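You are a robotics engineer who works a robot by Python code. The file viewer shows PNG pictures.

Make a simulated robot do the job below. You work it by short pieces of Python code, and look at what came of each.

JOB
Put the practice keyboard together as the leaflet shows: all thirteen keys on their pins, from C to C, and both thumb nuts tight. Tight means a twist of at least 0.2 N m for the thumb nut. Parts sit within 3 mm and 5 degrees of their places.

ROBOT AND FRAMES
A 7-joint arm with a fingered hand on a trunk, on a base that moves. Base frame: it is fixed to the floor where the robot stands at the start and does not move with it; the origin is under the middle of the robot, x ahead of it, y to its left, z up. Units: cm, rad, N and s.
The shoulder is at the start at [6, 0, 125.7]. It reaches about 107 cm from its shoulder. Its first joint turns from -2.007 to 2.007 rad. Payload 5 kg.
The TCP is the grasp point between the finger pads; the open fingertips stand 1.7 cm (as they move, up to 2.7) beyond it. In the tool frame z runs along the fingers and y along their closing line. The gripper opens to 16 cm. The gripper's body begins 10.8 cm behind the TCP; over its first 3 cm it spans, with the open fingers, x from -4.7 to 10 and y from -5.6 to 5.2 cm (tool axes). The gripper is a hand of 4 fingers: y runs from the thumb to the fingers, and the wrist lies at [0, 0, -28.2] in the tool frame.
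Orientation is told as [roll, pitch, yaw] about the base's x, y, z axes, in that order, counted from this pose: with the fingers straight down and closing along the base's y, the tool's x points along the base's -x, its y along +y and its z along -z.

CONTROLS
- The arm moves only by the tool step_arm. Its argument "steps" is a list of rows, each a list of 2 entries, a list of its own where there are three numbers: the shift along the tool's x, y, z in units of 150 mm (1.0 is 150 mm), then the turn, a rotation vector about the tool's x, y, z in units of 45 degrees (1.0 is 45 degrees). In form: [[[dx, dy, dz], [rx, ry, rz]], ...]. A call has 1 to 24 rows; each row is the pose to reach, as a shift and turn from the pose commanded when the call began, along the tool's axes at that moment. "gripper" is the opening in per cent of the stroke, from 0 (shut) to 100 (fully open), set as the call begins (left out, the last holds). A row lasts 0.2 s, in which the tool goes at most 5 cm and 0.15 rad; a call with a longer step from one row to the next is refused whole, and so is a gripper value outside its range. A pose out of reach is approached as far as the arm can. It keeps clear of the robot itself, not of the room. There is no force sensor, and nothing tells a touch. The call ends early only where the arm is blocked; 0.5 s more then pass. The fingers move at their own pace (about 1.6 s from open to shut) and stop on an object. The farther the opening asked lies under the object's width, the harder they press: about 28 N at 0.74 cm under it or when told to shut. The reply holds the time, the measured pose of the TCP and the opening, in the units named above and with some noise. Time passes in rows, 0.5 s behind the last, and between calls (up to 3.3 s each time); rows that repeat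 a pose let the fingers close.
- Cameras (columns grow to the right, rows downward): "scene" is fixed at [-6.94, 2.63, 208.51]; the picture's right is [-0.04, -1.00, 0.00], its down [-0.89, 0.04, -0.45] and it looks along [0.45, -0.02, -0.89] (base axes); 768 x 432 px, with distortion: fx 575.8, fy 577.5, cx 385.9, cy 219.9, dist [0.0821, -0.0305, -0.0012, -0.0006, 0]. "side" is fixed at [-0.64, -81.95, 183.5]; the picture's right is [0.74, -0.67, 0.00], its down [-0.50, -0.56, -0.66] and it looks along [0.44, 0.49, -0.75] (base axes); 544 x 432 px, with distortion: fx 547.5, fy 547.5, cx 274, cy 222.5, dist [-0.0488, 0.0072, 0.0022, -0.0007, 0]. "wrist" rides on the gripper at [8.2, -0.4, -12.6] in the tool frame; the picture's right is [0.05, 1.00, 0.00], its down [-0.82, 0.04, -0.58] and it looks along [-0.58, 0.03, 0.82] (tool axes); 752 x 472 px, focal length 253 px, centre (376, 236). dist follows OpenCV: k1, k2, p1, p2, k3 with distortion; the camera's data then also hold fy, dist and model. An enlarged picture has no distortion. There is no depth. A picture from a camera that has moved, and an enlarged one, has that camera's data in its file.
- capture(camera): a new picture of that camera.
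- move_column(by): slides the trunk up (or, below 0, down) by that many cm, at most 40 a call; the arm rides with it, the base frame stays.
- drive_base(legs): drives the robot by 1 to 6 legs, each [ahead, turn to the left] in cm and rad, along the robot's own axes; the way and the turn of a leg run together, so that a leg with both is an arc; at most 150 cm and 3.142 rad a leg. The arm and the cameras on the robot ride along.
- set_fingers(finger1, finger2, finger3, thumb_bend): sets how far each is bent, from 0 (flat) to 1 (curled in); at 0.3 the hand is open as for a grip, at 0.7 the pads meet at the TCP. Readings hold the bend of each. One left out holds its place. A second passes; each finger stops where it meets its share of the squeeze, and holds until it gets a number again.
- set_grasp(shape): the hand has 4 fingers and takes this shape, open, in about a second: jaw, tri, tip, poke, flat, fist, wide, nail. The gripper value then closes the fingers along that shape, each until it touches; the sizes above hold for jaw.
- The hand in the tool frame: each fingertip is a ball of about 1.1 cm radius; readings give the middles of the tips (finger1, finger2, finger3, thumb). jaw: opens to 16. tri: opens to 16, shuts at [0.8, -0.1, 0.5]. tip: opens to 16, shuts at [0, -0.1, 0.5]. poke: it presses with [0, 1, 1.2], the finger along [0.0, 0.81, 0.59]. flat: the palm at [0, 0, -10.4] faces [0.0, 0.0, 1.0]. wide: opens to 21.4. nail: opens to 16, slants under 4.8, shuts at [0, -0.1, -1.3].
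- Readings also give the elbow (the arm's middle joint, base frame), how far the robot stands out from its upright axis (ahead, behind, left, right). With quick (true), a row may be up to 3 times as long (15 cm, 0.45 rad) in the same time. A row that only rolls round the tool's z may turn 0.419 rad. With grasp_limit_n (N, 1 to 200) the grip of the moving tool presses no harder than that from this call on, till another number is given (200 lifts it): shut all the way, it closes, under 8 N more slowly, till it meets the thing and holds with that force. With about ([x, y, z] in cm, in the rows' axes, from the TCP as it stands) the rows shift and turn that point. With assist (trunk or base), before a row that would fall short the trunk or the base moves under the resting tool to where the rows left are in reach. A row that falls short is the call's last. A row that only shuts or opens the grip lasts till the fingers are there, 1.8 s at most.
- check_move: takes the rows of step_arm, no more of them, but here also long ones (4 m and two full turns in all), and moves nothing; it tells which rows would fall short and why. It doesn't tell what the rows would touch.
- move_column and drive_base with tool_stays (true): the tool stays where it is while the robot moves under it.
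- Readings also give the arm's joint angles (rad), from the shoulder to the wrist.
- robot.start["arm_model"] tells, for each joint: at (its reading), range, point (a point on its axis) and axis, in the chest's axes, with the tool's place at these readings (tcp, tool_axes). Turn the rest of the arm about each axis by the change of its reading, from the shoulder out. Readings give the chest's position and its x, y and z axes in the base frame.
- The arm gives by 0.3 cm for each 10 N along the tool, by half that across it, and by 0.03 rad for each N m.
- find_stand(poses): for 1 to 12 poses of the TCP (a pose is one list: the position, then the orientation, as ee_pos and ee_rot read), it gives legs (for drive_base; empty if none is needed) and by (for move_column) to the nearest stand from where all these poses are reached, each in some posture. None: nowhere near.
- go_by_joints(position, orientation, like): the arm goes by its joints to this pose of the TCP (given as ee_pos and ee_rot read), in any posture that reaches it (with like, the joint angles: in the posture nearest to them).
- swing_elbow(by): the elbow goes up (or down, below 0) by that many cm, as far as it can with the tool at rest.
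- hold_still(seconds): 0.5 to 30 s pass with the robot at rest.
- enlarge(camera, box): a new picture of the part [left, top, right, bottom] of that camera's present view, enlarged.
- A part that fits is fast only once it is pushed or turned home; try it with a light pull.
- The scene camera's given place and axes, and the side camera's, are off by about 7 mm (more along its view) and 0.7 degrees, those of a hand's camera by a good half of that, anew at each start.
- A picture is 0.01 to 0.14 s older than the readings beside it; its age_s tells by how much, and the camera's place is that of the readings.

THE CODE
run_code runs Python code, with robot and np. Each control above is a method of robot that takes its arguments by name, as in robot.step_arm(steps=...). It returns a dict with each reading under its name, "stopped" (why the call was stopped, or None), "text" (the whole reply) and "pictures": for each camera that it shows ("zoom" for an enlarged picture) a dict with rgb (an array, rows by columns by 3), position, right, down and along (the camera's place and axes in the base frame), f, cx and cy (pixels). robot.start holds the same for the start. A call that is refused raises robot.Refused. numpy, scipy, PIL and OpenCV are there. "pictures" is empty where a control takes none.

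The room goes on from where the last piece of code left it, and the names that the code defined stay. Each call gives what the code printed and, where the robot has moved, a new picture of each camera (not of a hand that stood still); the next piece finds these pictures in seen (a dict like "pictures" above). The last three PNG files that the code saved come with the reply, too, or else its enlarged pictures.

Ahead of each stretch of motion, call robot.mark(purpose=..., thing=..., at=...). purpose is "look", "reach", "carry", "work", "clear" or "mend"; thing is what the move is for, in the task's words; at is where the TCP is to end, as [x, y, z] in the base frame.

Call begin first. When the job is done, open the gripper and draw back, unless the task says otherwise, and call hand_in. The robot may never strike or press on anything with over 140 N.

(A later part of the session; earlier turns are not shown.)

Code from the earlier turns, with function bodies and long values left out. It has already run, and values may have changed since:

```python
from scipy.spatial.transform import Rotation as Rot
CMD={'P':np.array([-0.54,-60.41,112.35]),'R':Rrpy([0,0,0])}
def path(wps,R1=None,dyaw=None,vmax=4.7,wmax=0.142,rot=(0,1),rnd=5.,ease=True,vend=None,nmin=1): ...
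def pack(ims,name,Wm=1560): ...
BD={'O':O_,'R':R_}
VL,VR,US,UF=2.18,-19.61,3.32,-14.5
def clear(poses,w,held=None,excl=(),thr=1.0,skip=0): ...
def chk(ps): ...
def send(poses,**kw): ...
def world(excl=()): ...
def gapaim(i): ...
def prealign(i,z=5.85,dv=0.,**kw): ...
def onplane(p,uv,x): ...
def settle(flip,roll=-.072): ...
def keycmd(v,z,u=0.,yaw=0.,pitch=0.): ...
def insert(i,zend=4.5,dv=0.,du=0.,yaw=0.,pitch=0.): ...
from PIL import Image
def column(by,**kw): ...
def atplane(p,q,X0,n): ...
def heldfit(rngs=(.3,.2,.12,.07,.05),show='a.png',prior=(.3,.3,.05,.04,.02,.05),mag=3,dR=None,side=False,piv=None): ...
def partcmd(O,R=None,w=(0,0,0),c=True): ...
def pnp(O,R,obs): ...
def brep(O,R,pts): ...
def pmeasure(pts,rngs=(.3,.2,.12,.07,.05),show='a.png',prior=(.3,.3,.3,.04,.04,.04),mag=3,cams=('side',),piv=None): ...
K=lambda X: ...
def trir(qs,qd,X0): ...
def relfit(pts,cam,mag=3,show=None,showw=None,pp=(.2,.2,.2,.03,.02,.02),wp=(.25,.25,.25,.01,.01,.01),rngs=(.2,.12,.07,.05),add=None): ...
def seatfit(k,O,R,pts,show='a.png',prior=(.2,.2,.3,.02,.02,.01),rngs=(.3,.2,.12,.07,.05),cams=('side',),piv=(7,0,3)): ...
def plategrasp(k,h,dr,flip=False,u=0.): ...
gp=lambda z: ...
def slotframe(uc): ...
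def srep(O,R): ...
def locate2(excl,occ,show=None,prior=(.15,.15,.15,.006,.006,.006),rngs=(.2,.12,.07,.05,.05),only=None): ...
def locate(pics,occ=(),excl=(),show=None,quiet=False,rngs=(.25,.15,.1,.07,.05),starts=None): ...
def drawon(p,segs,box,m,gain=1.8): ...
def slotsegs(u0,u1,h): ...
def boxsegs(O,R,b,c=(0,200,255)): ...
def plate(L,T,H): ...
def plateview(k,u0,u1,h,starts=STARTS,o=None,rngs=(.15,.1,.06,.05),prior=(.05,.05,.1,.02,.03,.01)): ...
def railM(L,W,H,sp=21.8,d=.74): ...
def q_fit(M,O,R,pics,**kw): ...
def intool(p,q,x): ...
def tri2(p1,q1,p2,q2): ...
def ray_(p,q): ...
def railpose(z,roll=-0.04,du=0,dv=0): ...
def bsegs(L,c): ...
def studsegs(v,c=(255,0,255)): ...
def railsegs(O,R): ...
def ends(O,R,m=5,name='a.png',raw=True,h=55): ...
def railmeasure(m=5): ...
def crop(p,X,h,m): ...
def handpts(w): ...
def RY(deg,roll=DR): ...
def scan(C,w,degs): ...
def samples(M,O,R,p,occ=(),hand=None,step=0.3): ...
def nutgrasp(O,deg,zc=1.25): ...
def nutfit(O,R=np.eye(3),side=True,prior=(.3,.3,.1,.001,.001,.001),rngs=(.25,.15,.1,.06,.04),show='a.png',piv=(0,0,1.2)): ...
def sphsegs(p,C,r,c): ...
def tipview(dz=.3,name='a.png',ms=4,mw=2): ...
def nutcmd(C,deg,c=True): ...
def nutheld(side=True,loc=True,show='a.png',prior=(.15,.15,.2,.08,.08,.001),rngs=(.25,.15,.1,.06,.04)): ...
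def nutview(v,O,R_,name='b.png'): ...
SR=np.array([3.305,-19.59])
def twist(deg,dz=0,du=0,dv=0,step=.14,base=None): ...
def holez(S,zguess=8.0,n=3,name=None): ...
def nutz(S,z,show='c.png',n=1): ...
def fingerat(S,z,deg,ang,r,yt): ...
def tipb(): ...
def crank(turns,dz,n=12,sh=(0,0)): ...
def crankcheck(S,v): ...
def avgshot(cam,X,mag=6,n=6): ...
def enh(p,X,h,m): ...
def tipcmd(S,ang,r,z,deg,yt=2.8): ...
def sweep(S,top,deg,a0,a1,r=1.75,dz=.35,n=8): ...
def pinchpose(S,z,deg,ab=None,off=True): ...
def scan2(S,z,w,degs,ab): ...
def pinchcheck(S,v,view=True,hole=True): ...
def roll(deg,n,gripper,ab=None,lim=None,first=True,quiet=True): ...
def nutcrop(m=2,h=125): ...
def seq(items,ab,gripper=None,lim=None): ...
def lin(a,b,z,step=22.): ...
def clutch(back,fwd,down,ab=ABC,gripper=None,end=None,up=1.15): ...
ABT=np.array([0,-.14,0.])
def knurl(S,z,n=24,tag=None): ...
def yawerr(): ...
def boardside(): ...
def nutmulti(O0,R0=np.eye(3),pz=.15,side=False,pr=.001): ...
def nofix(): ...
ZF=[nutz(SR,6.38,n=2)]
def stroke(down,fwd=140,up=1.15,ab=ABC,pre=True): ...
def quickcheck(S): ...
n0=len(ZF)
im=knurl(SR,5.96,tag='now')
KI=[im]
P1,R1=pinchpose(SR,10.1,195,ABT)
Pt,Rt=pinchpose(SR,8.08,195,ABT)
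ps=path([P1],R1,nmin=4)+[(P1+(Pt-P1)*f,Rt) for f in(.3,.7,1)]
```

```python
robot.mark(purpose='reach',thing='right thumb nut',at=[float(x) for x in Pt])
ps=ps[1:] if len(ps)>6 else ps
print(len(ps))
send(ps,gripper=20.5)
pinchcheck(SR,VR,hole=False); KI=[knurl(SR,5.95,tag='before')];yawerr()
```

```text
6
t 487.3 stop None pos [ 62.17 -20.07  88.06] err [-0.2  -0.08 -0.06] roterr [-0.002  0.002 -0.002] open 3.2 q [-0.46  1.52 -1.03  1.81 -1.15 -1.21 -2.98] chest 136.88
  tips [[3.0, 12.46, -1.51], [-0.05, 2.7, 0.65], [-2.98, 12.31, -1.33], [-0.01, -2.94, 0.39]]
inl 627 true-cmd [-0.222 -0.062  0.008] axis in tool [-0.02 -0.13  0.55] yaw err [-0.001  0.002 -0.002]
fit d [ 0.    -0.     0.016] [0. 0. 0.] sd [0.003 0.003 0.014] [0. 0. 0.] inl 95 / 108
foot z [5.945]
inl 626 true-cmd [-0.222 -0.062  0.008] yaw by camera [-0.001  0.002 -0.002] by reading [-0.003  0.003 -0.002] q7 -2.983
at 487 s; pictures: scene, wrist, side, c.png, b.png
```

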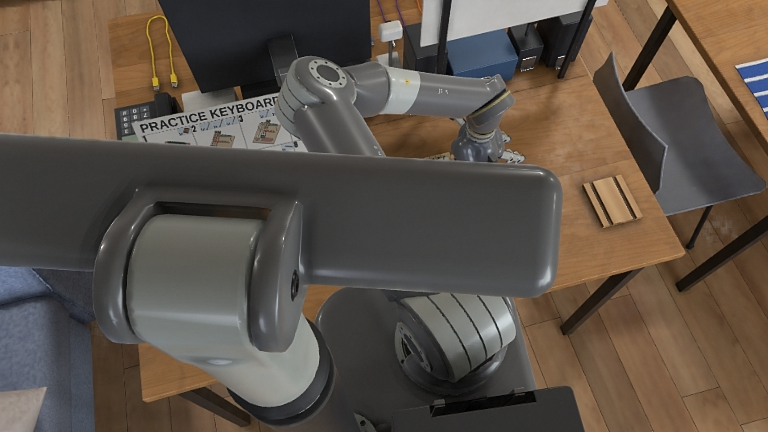

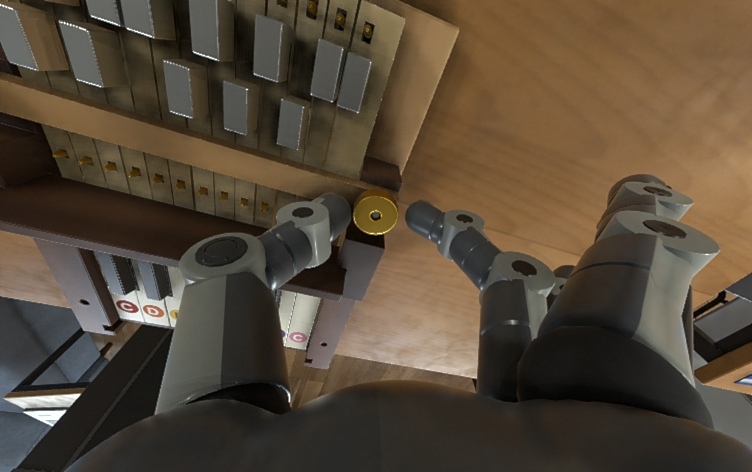

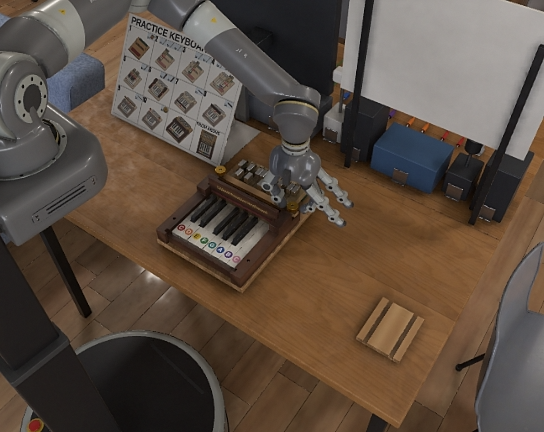

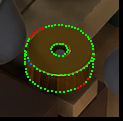

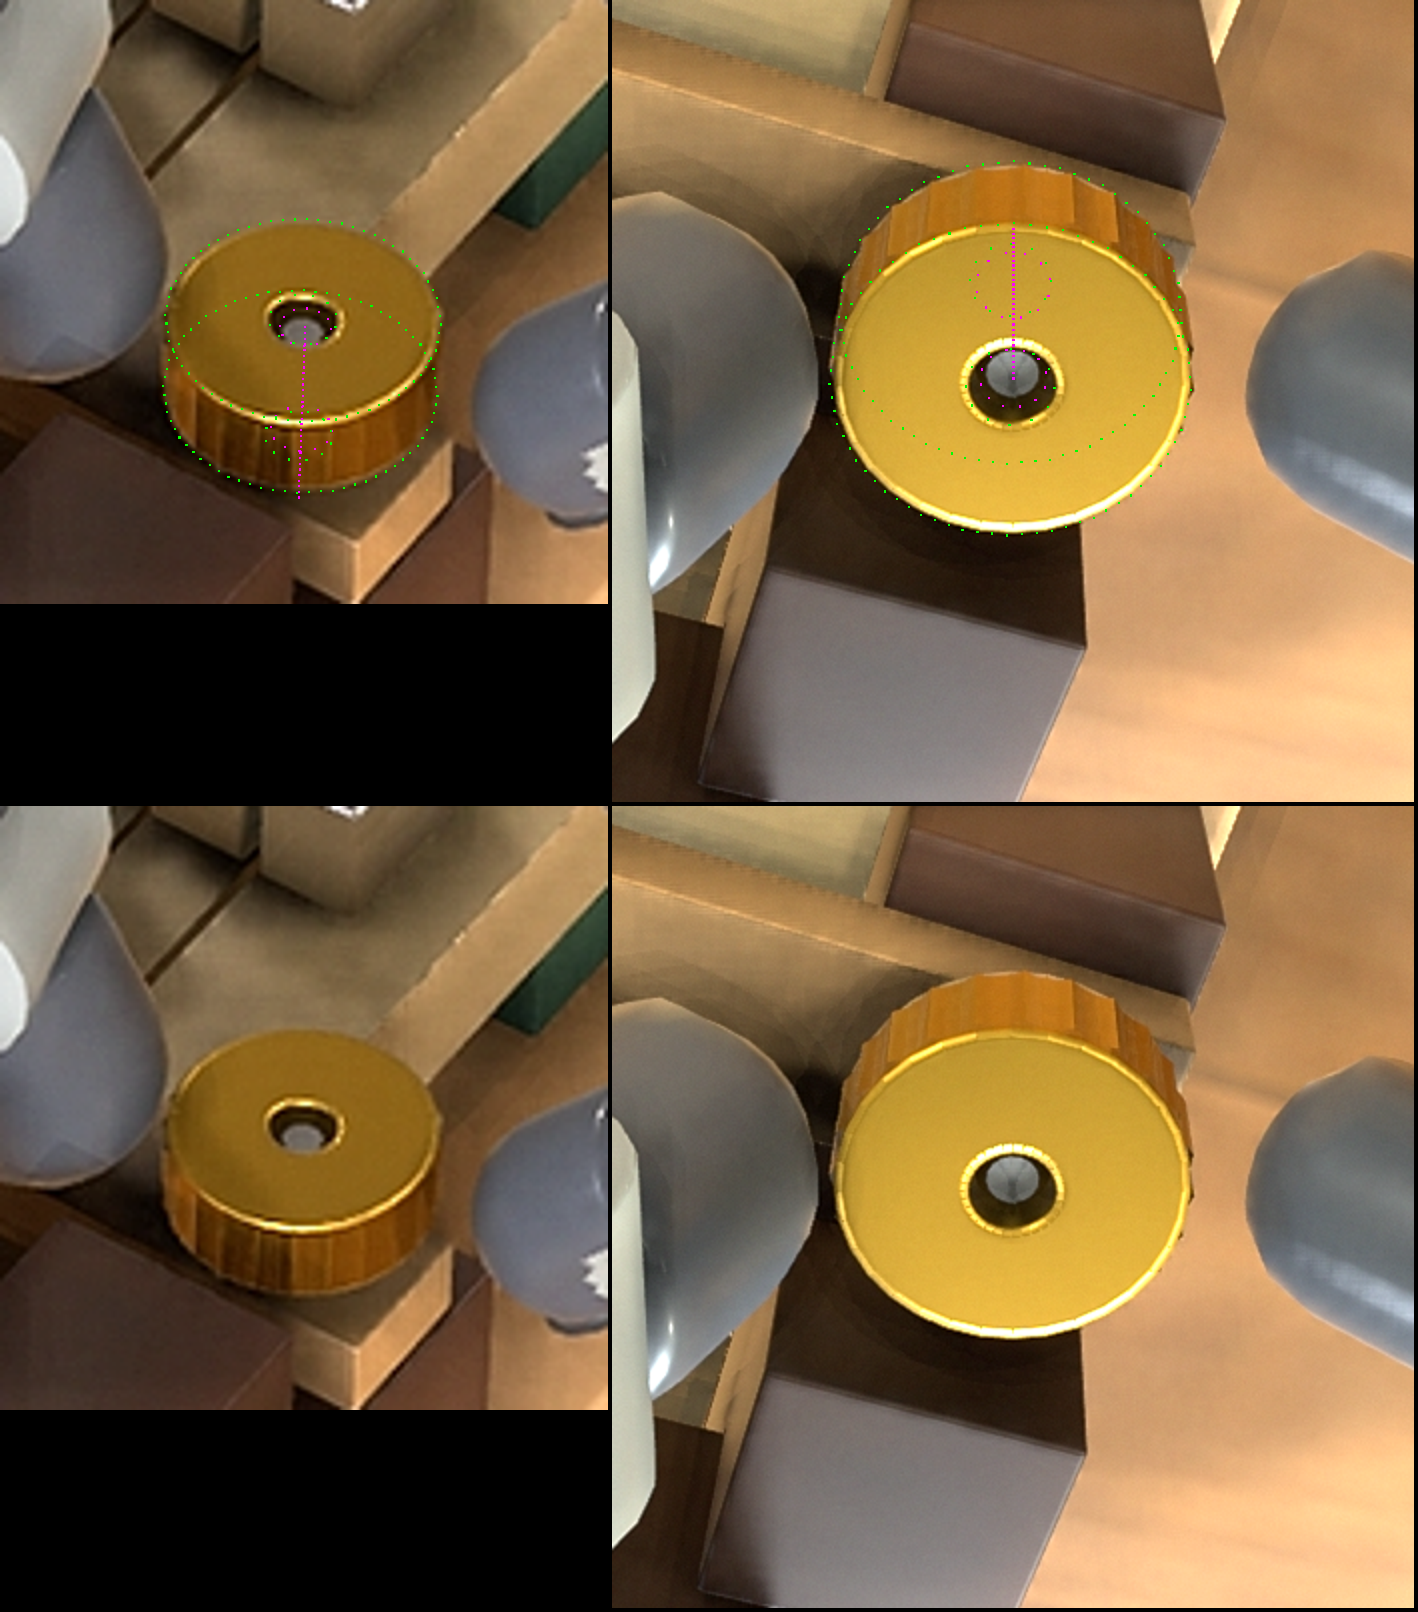

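```python
robot.mark(purpose='work',thing='right thumb nut',at=[float(x) for x in CMD['P']-np.array([0,0,.13])])
seq([(-.14,0)],ABT)
roll(42,5,0,ab=ABT,lim=20); yawerr()
KI.append(knurl(SR,5.95,tag='loaded'));pack(KI,'a.png')
```

```text
t 487.6 open 3.21 err [-0.23 -0.09  0.07] yaw -0.0018 [[3.0, 12.46, -1.51], [-0.05, 2.7, 0.65], [-2.98, 12.31, -1.33], [-0.01, -2.94, 0.39]] chest 136.89 q7 -2.985
t 490.0 open 2.28 err [-0.21 -0.13 -0.15] yaw 0.0035 [-0.08, 2.0, 0.5] [-0.1, -2.26, 0.4] chest 136.88
inl 742 true-cmd [-0.218  0.022 -0.014] yaw by camera [0.001 0.006 0.004] by reading [0.    0.001 0.003] q7 -2.295
at 490 s; pictures: scene, wrist, side, a.png
```

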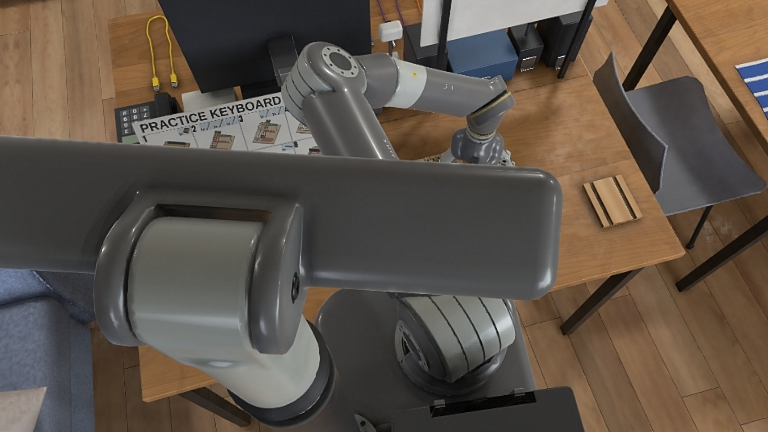

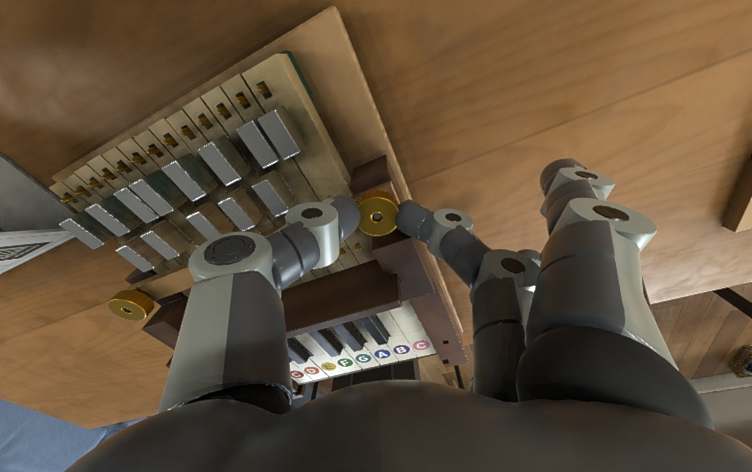

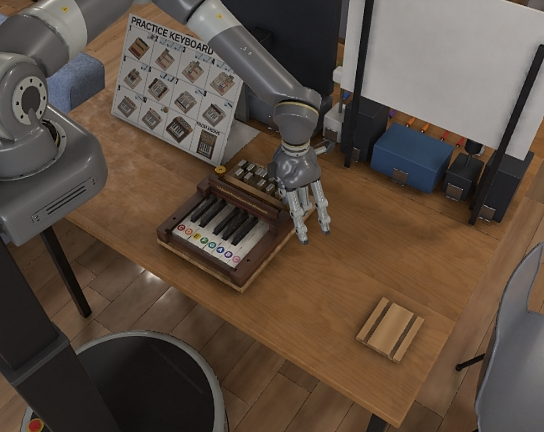

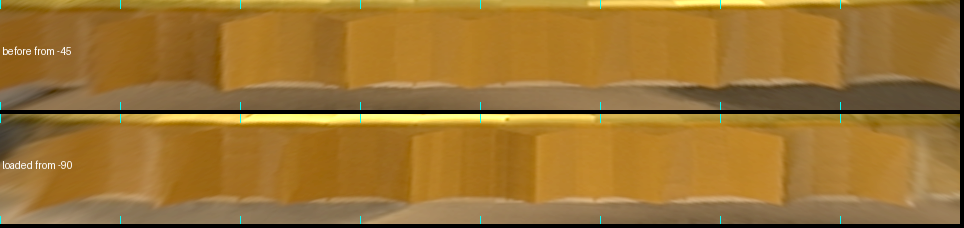

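```python
robot.mark(purpose='work',thing='right thumb nut',at=[float(x) for x in CMD['P']])
roll(-42,3,20.5,ab=ABT);yawerr();KI.append(knurl(SR,5.95,tag='after 1'))
roll(42,5,0,ab=ABT,lim=20); yawerr()
KI.append(knurl(SR,5.95,tag='loaded 2'));pack(KI,'a.png')
```

```text
t 491.9 open 3.43 err [-0.22 -0.08 -0.06] yaw -0.0071 [-0.06, 2.61, 0.58] [0.04, -2.96, 0.36] chest 137.31
inl 609 true-cmd [-0.164 -0.023 -0.056] yaw by camera [-0.002  0.003 -0.008] by reading [-0.003  0.002 -0.006] q7 -2.976
t 494.3 open 2.25 err [-0.28 -0.15 -0.1 ] yaw 0.0069 [-0.04, 2.04, 0.53] [0.0, -2.34, 0.25] chest 137.3
inl 744 true-cmd [-0.238  0.007 -0.043] yaw by camera [0.003 0.005 0.019] by reading [0.    0.006 0.008] q7 -2.295
at 494 s; pictures: scene, wrist, side, a.png
```

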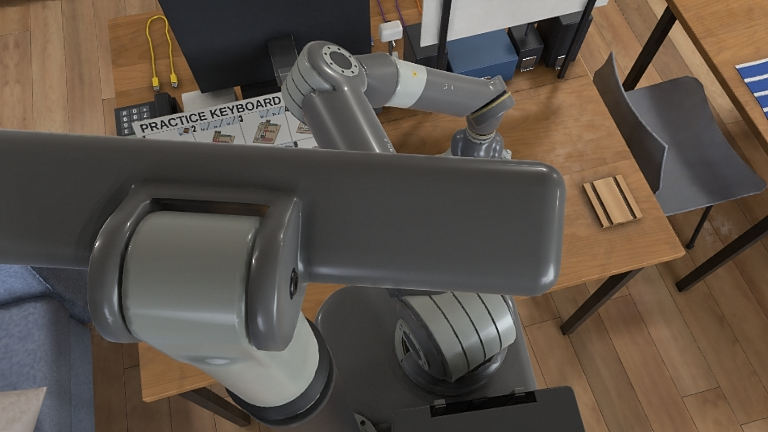

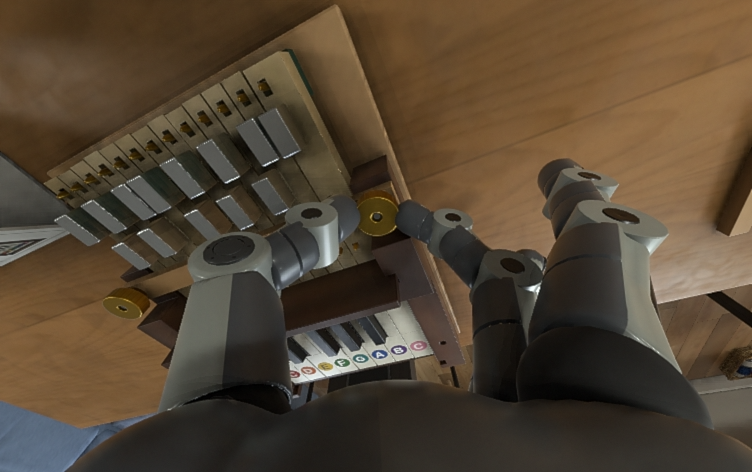

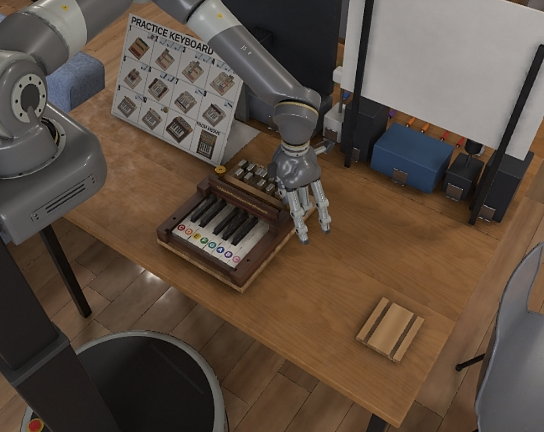

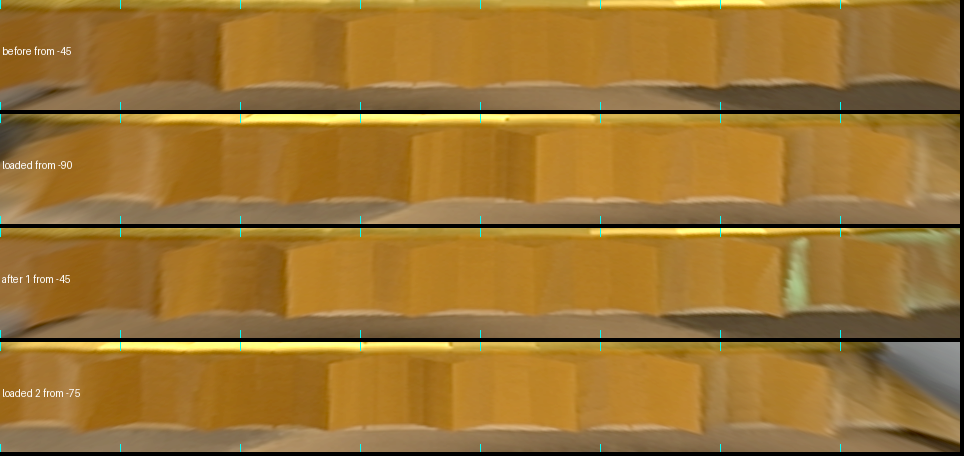

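```python
yawerr();yawerr()
robot.mark(purpose='clear',thing='right thumb nut',at=[float(x) for x in CMD['P']])
seq([(0,0)],ABT,gripper=20.5); yawerr();yawerr()
KI.append(knurl(SR,5.95,tag='released 2'));pack(KI,'a.png');pinchcheck(SR,VR,hole=False)
```

```text
inl 743 true-cmd [-0.238  0.007 -0.043] yaw by camera [0.003 0.005 0.019] by reading [0.    0.006 0.008] q7 -2.295
inl 745 true-cmd [-0.237  0.007 -0.042] yaw by camera [0.003 0.005 0.019] by reading [0.    0.006 0.008] q7 -2.295
t 495.6 open 3.31 err [-0.29 -0.06 -0.03] yaw -0.0009 [[3.03, 9.89, 0.31], [-0.06, 2.62, 0.6], [-2.98, 10.42, -0.02], [-0.01, -2.85, 0.27]] chest 137.3 q7 -2.29
inl 758 true-cmd [-0.181 -0.076 -0.1  ] yaw by camera [ 0.001  0.004 -0.001] by reading [-0.001  0.003 -0.001] q7 -2.29
inl 756 true-cmd [-0.181 -0.076 -0.101] yaw by camera [ 0.001  0.004 -0.001] by reading [-0.001  0.003 -0.001] q7 -2.29
inl 764 true-cmd [-0.183 -0.077 -0.101] axis in tool [-0.05 -0.12  0.3 ] yaw err [ 0.001  0.004 -0.001]
fit d [-0.     0.     0.038] [-0. -0. -0.] sd [0.003 0.003 0.026] [0. 0. 0.] inl 36 / 46
foot z [5.963]
at 496 s; pictures: scene, wrist, side, a.png, c.png, b.png
```

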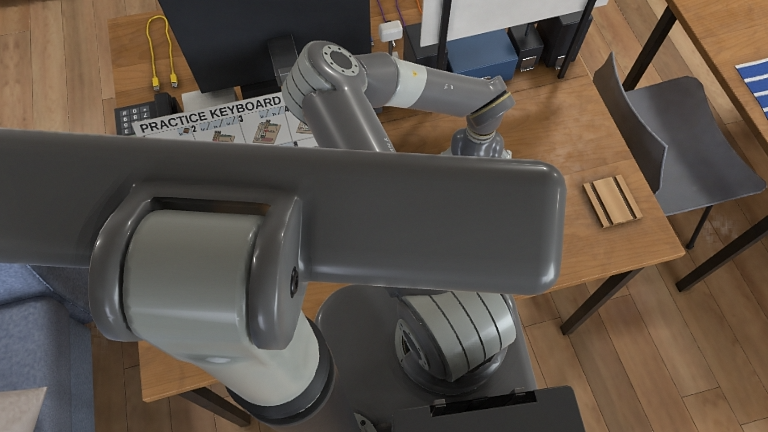

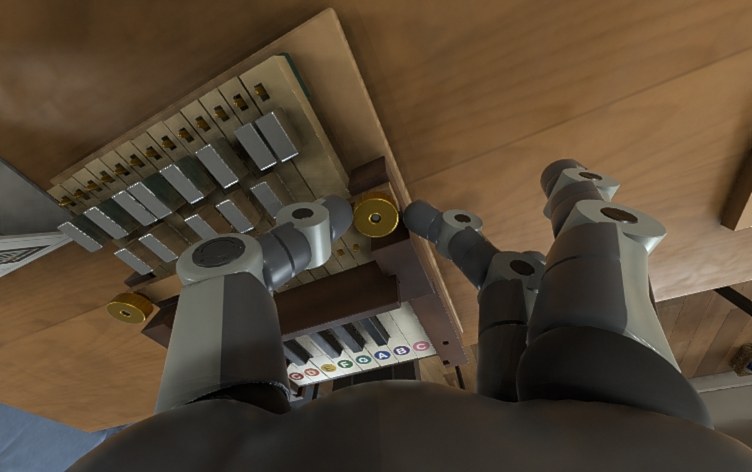

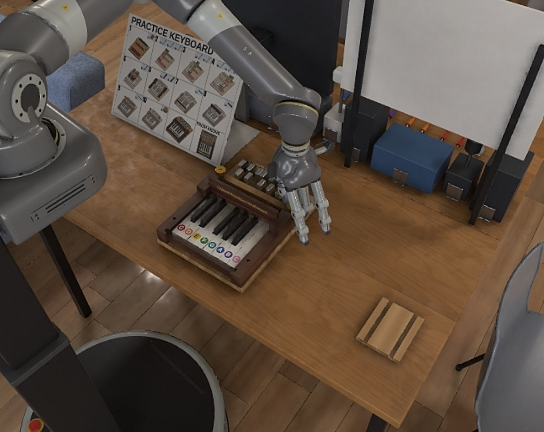

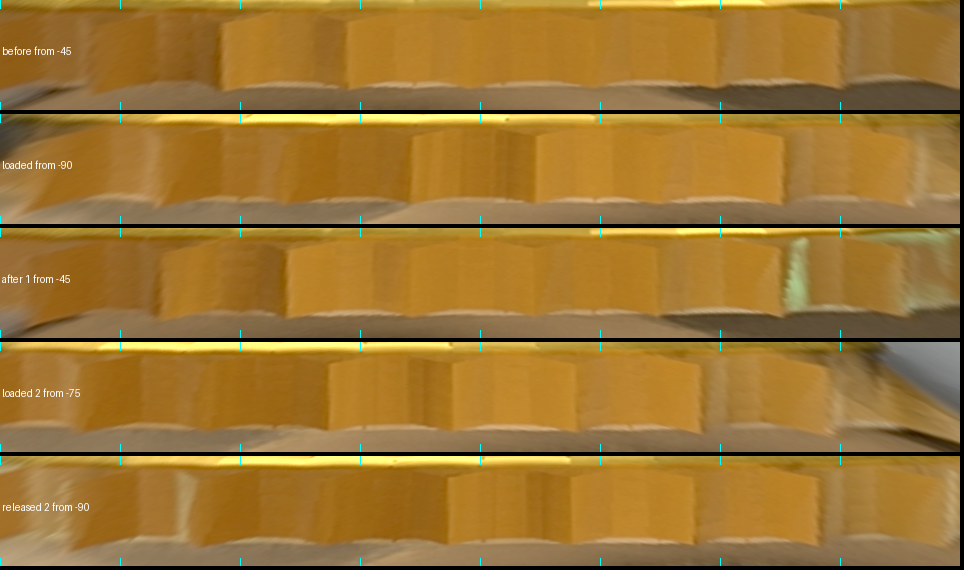

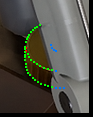

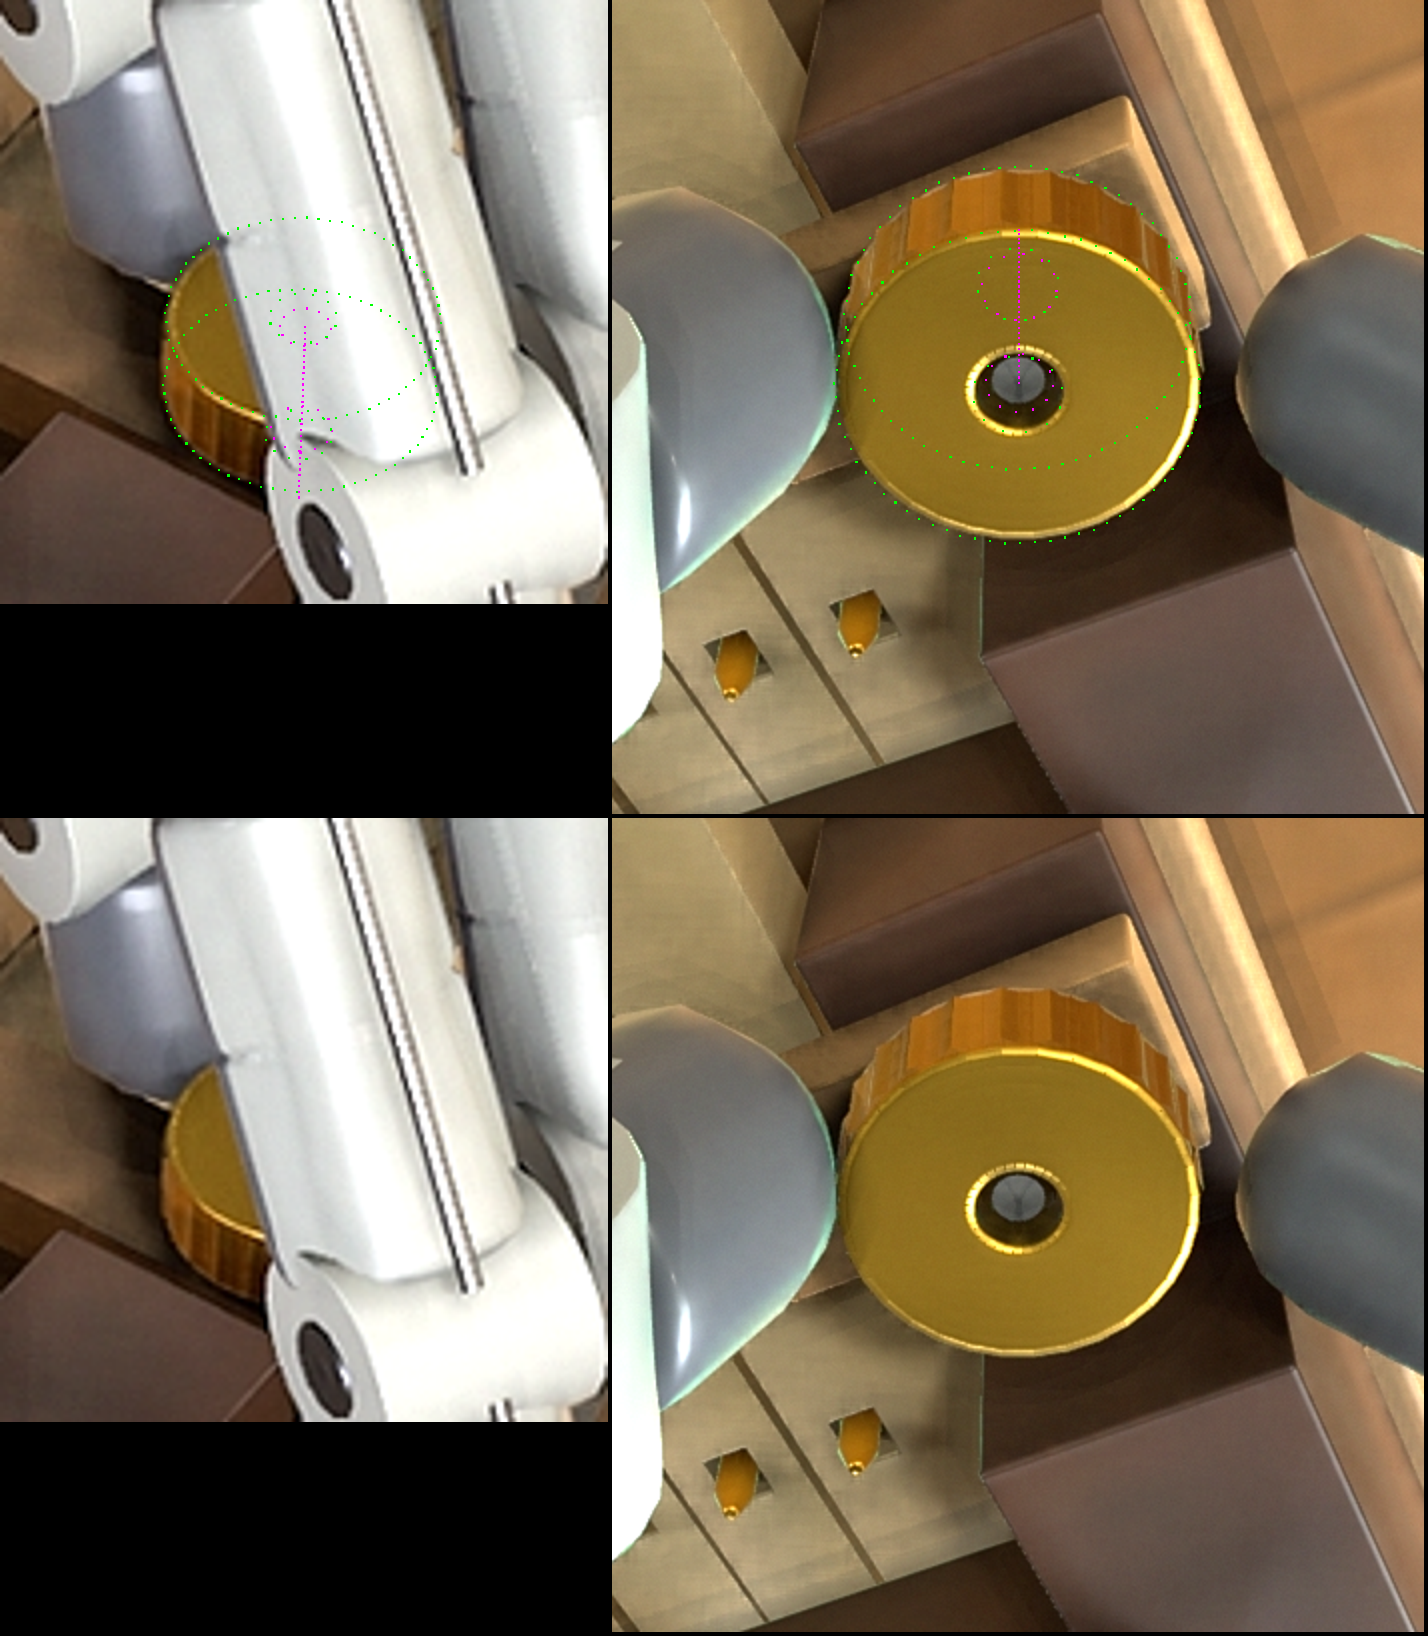

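```python
PLACED_note='nR tight'
P0=CMD['P'].copy();R0=CMD['R'].copy()
up=[(P0+np.array([0,0,dz]),R0) for dz in (1.2,3.2,5.5)]
print(clear(up,3.3,thr=.6))
PE=np.array([57.,-27.,106.])
```

```text
clearance {('cR', 'hand'): (0.6, 1), ('rail', 'hand'): (0.56, 1)}
0.56
at 496 s; pictures: none, as the robot has not moved
```

```python
sv=dict(CMD);CMD['P']=up[-1][0]
ps=path([P0+np.array([0,0,10.]),PE],R0);CMD.update(sv)
print(len(ps),chk(up+ps));print(clear(ps,16,thr=1.5))
robot.mark(purpose='clear',thing='right thumb nut',at=[float(x) for x in PE])
send(up)
send(ps,gripper=100)
```

```text
6 every row is in reach
clearance {}
1.5
t 496.7 stop None pos [ 62.08 -20.04  93.3 ] err [-0.19 -0.03 -0.18] roterr [-0.007  0.006 -0.014] open 3.33 q [-0.45  1.38 -1.03  1.87 -1.29 -1.17 -2.26] chest 137.35
  tips [[2.95, 12.29, -1.31], [-0.03, 2.69, 0.63], [-3.04, 12.14, -1.08], [0.01, -2.94, 0.45]]
t 498.4 stop None pos [ 56.91 -26.85 106.02] err [-0.09  0.15  0.02] roterr [-0.004  0.008 -0.027] open 15.94 q [-0.41  1.19 -1.24  2.03 -1.42 -1.32 -2.36] chest 137.34
  tips [[2.99, 12.43, -1.45], [0.06, 9.14, 0.55], [-2.95, 12.39, -1.43], [-0.03, -9.33, 0.49]]
at 498 s; pictures: scene, wrist, side
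```

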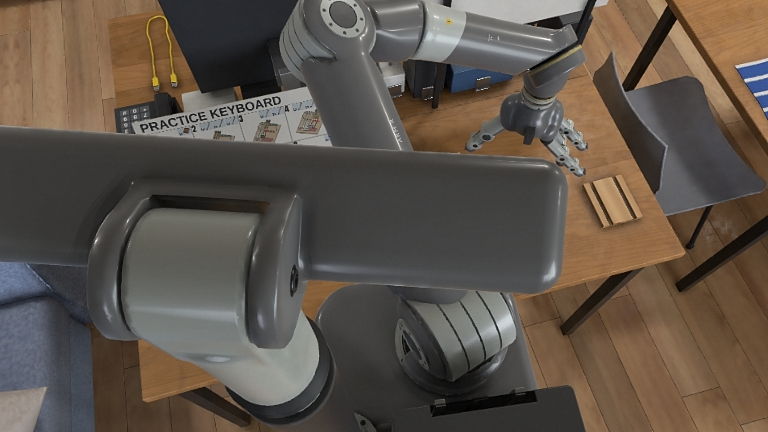

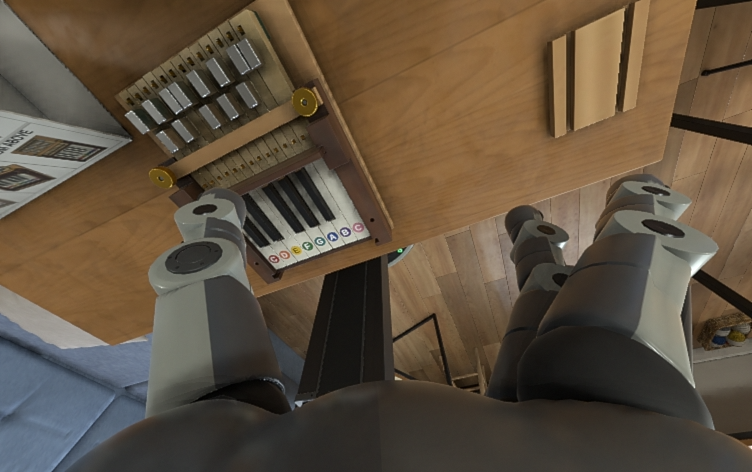

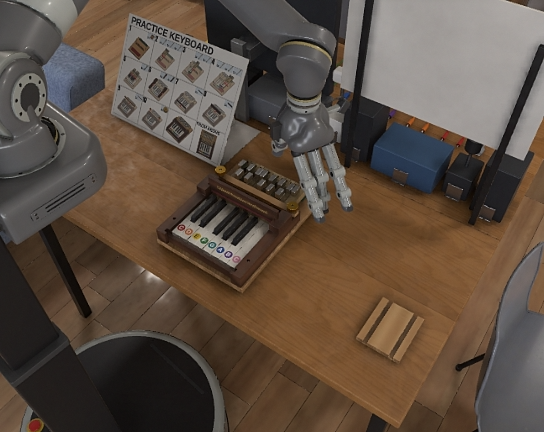

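```python
a=robot.enlarge(camera='side',box=[145,150,325,300])['pictures']['zoom']['rgb']
b=robot.enlarge(camera='wrist',box=[100,0,420,300])['pictures']['zoom']['rgb']
c=robot.enlarge(camera='side',box=[105,10,255,170])['pictures']['zoom']['rgb']
for n,x in zip('abc',(a,b,c)):
    im=Image.fromarray((255*(np.asarray(x)/255.)**.75).astype(np.uint8));im=im.resize((im.width*2,im.height*2),Image.LANCZOS);im.save(n+'.png')
O,R=boardside();print(O-BD['O'],Rot.from_matrix(R@BD['R'].T).as_rotvec())
```

```text
fit d [0.005 0.006 0.   ] [-0. -0.  0.] sd [0.006 0.004 0.001] [0. 0. 0.] inl 1077 / 1605
[0.004 0.007 0.   ] [-0. -0.  0.]
at 498 s; pictures: a.png, b.png, c.png
```

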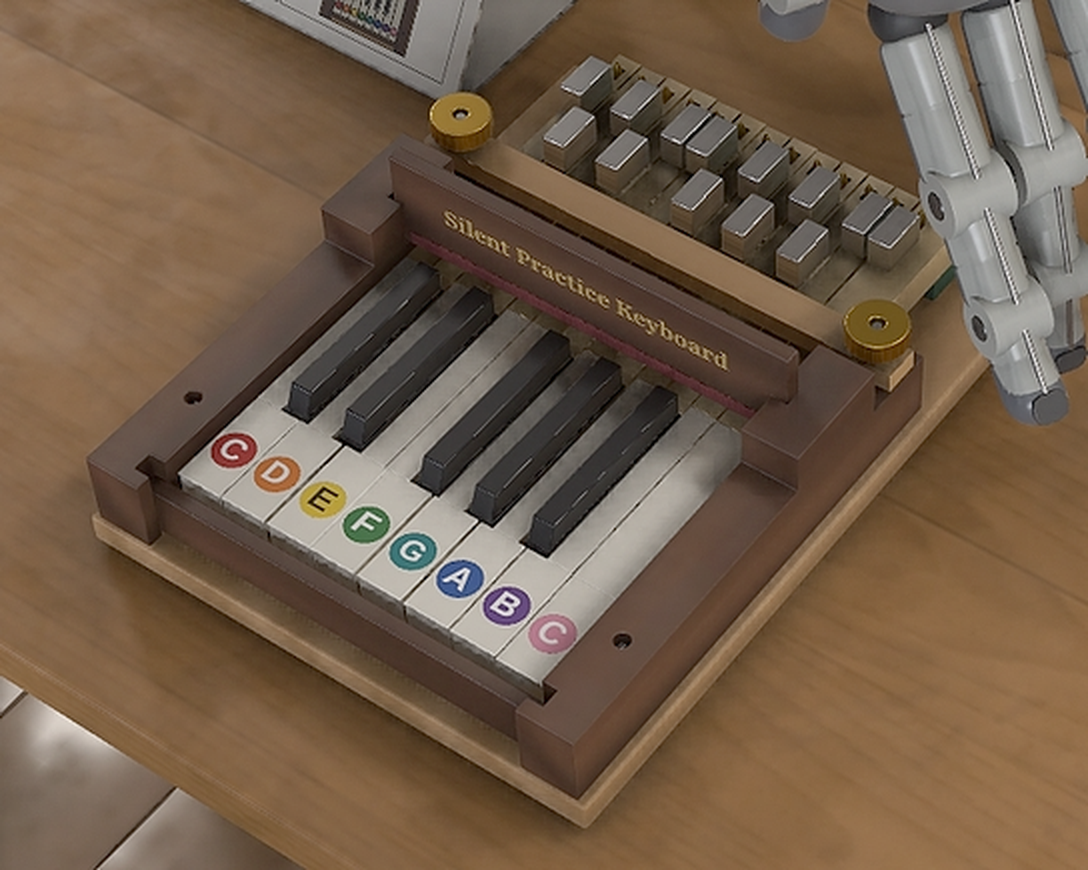

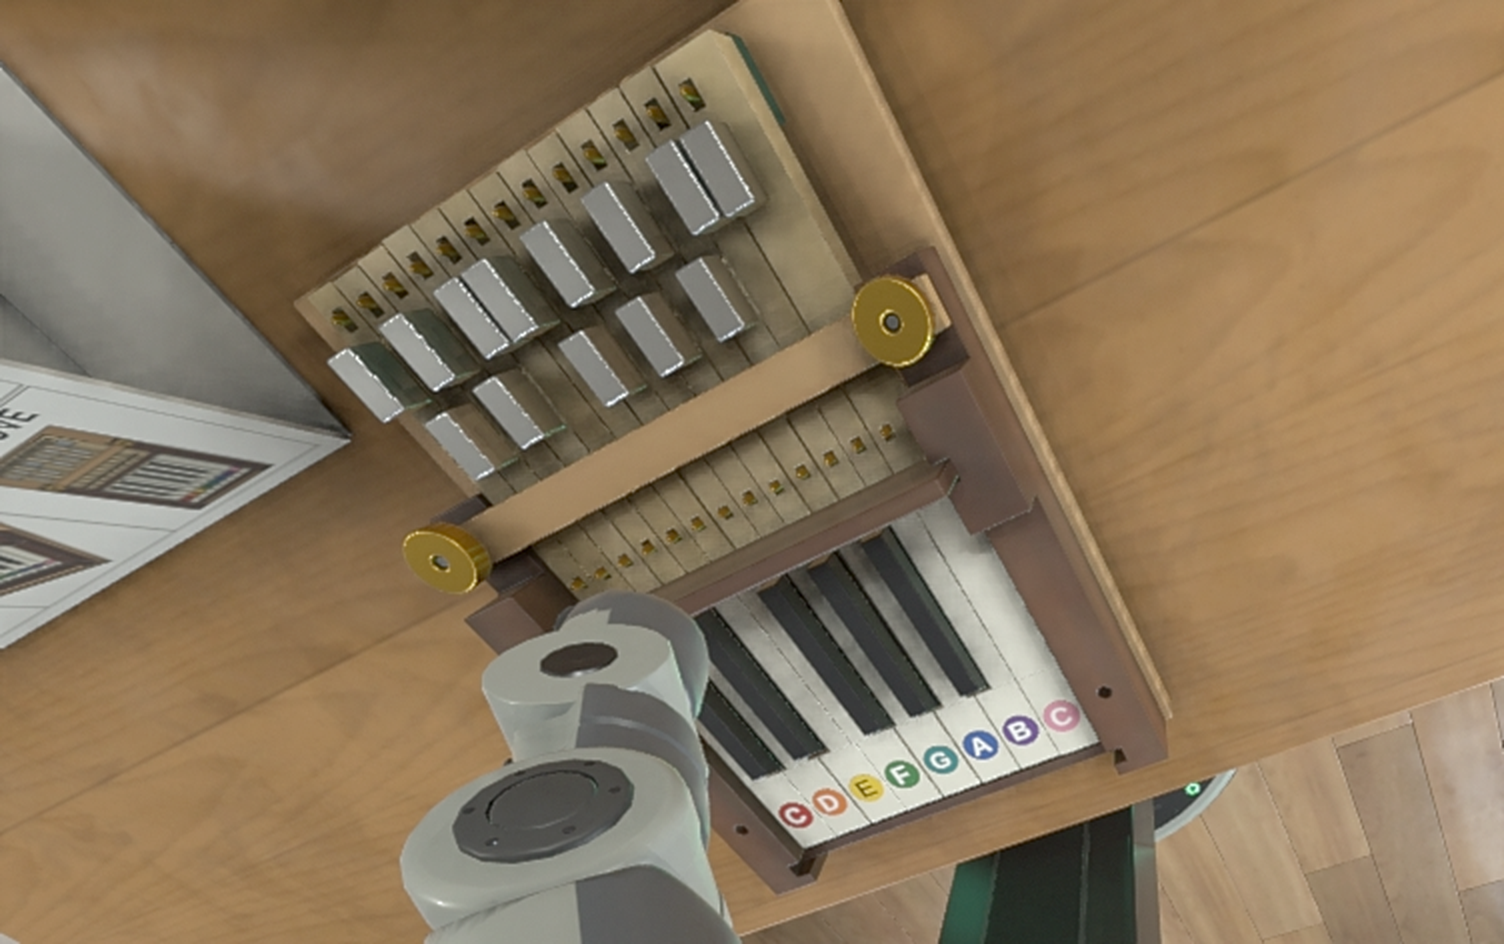

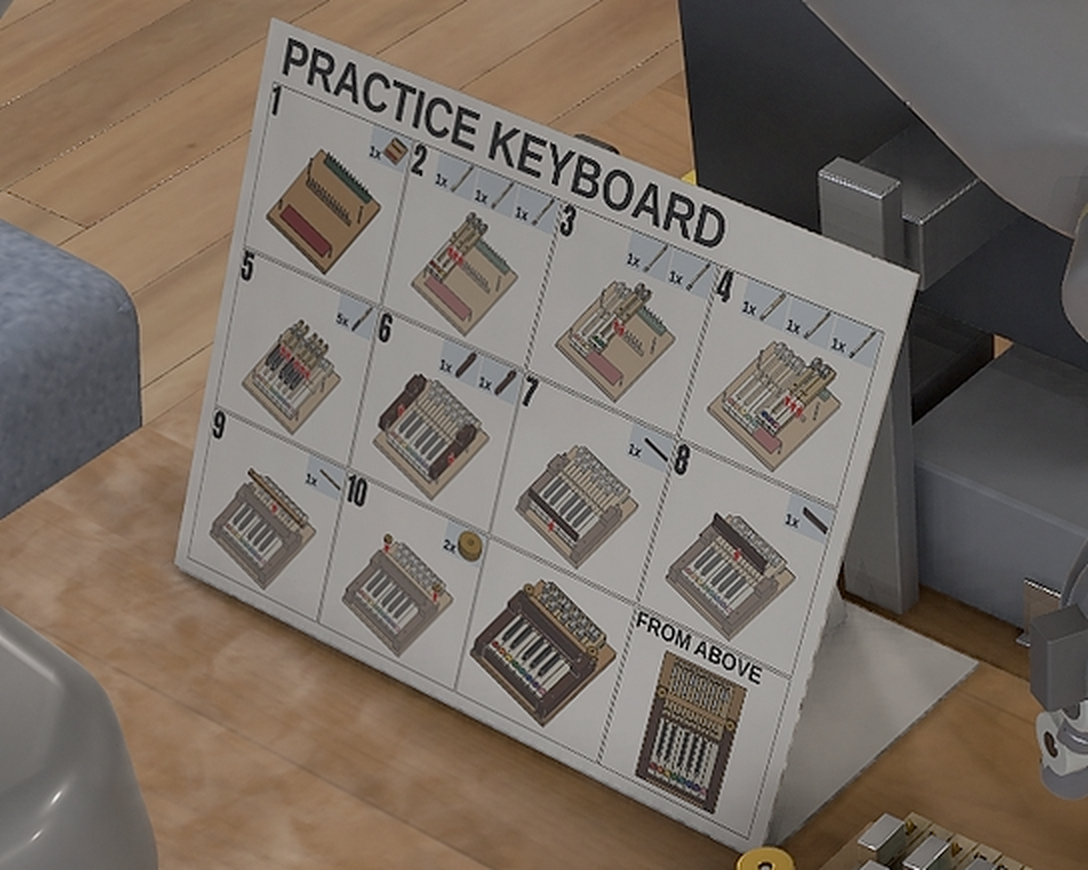

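```python
ims=[np.asarray(robot.enlarge(camera='side',box=[160,108,220,156])['pictures']['zoom']['rgb'],float) for _ in range(8)]
x=np.mean(ims,0);x=np.clip((x-x.min())/(np.percentile(x,99)-x.min()),0,1)**.7
im=Image.fromarray((255*x).astype(np.uint8));im.resize((im.width*2,im.height*2),Image.LANCZOS).save('a.png')
s0=robot.start['pictures']['side']['rgb'];s1=robot.capture(camera='side')['pictures']['side']['rgb']
im=Image.fromarray(np.hstack([s0,s1]).astype(np.uint8));im.resize((int(im.width*1.5),int(im.height*1.5)),Image.LANCZOS).save('b.png')
s0=robot.start['pictures']['scene']['rgb'];s1=robot.capture(camera='scene')['pictures']['scene']['rgb']
Image.fromarray(np.vstack([s0,s1]).astype(np.uint8)).save('c.png')
```

```text
at 498 s; pictures: a.png, b.png, c.png
```

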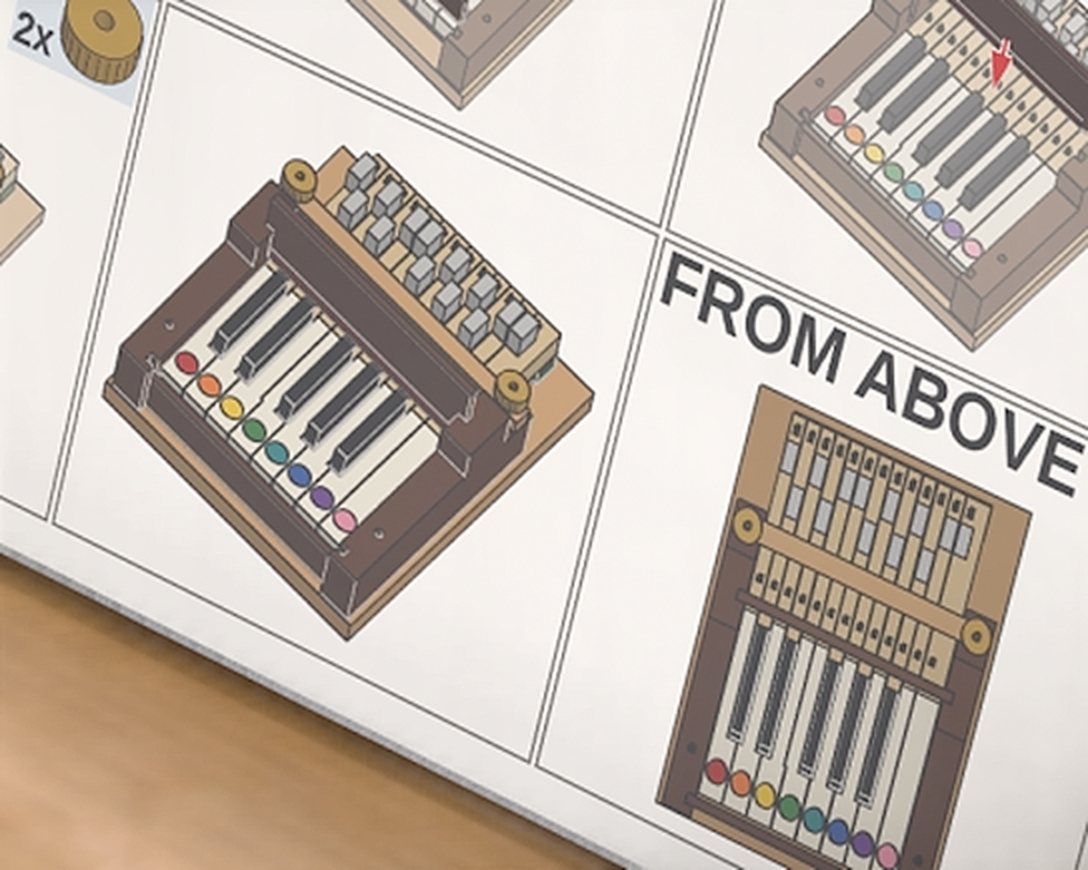

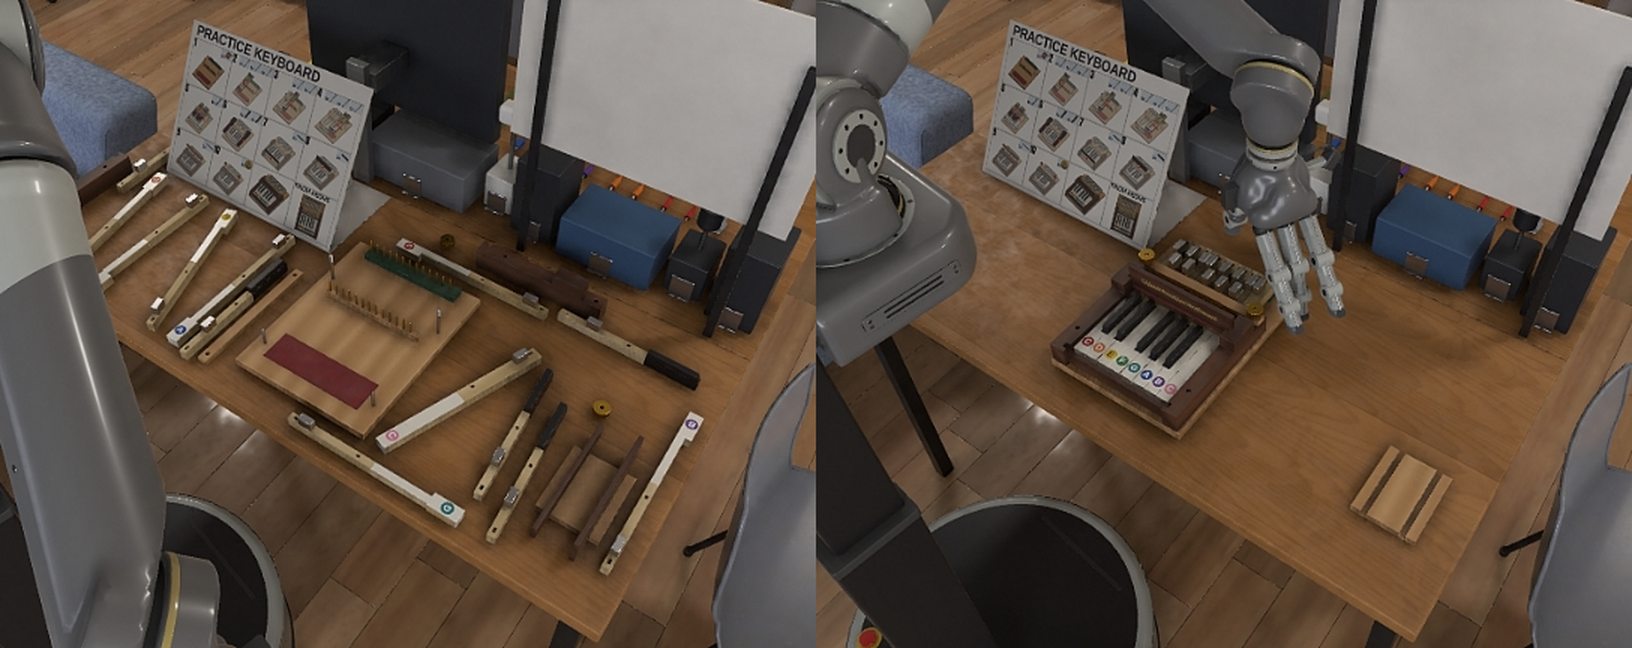

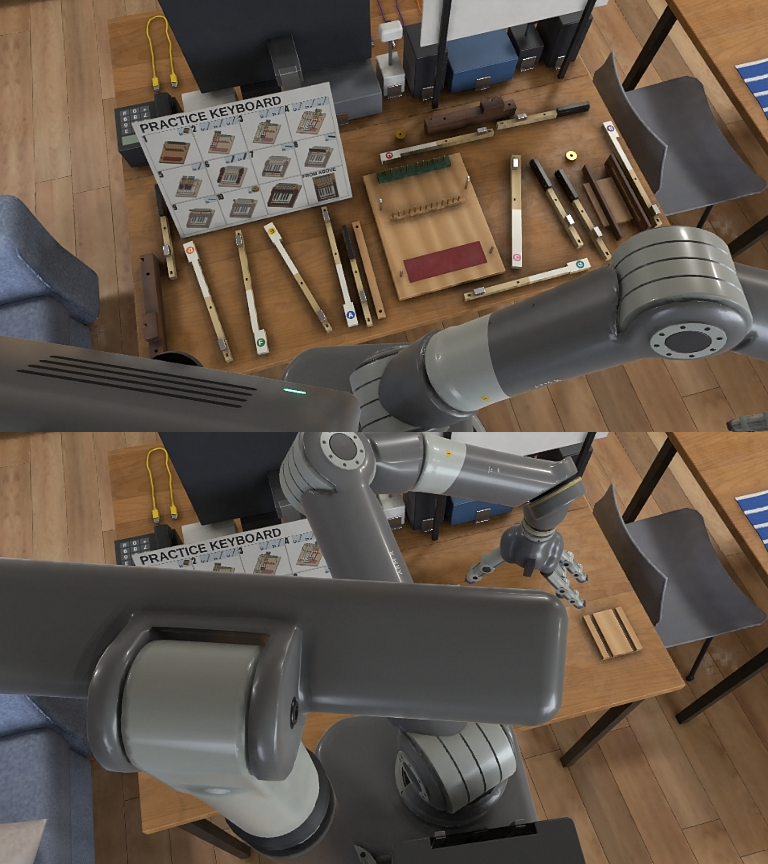

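Request:
hand_in()

```text
Handed in.
```

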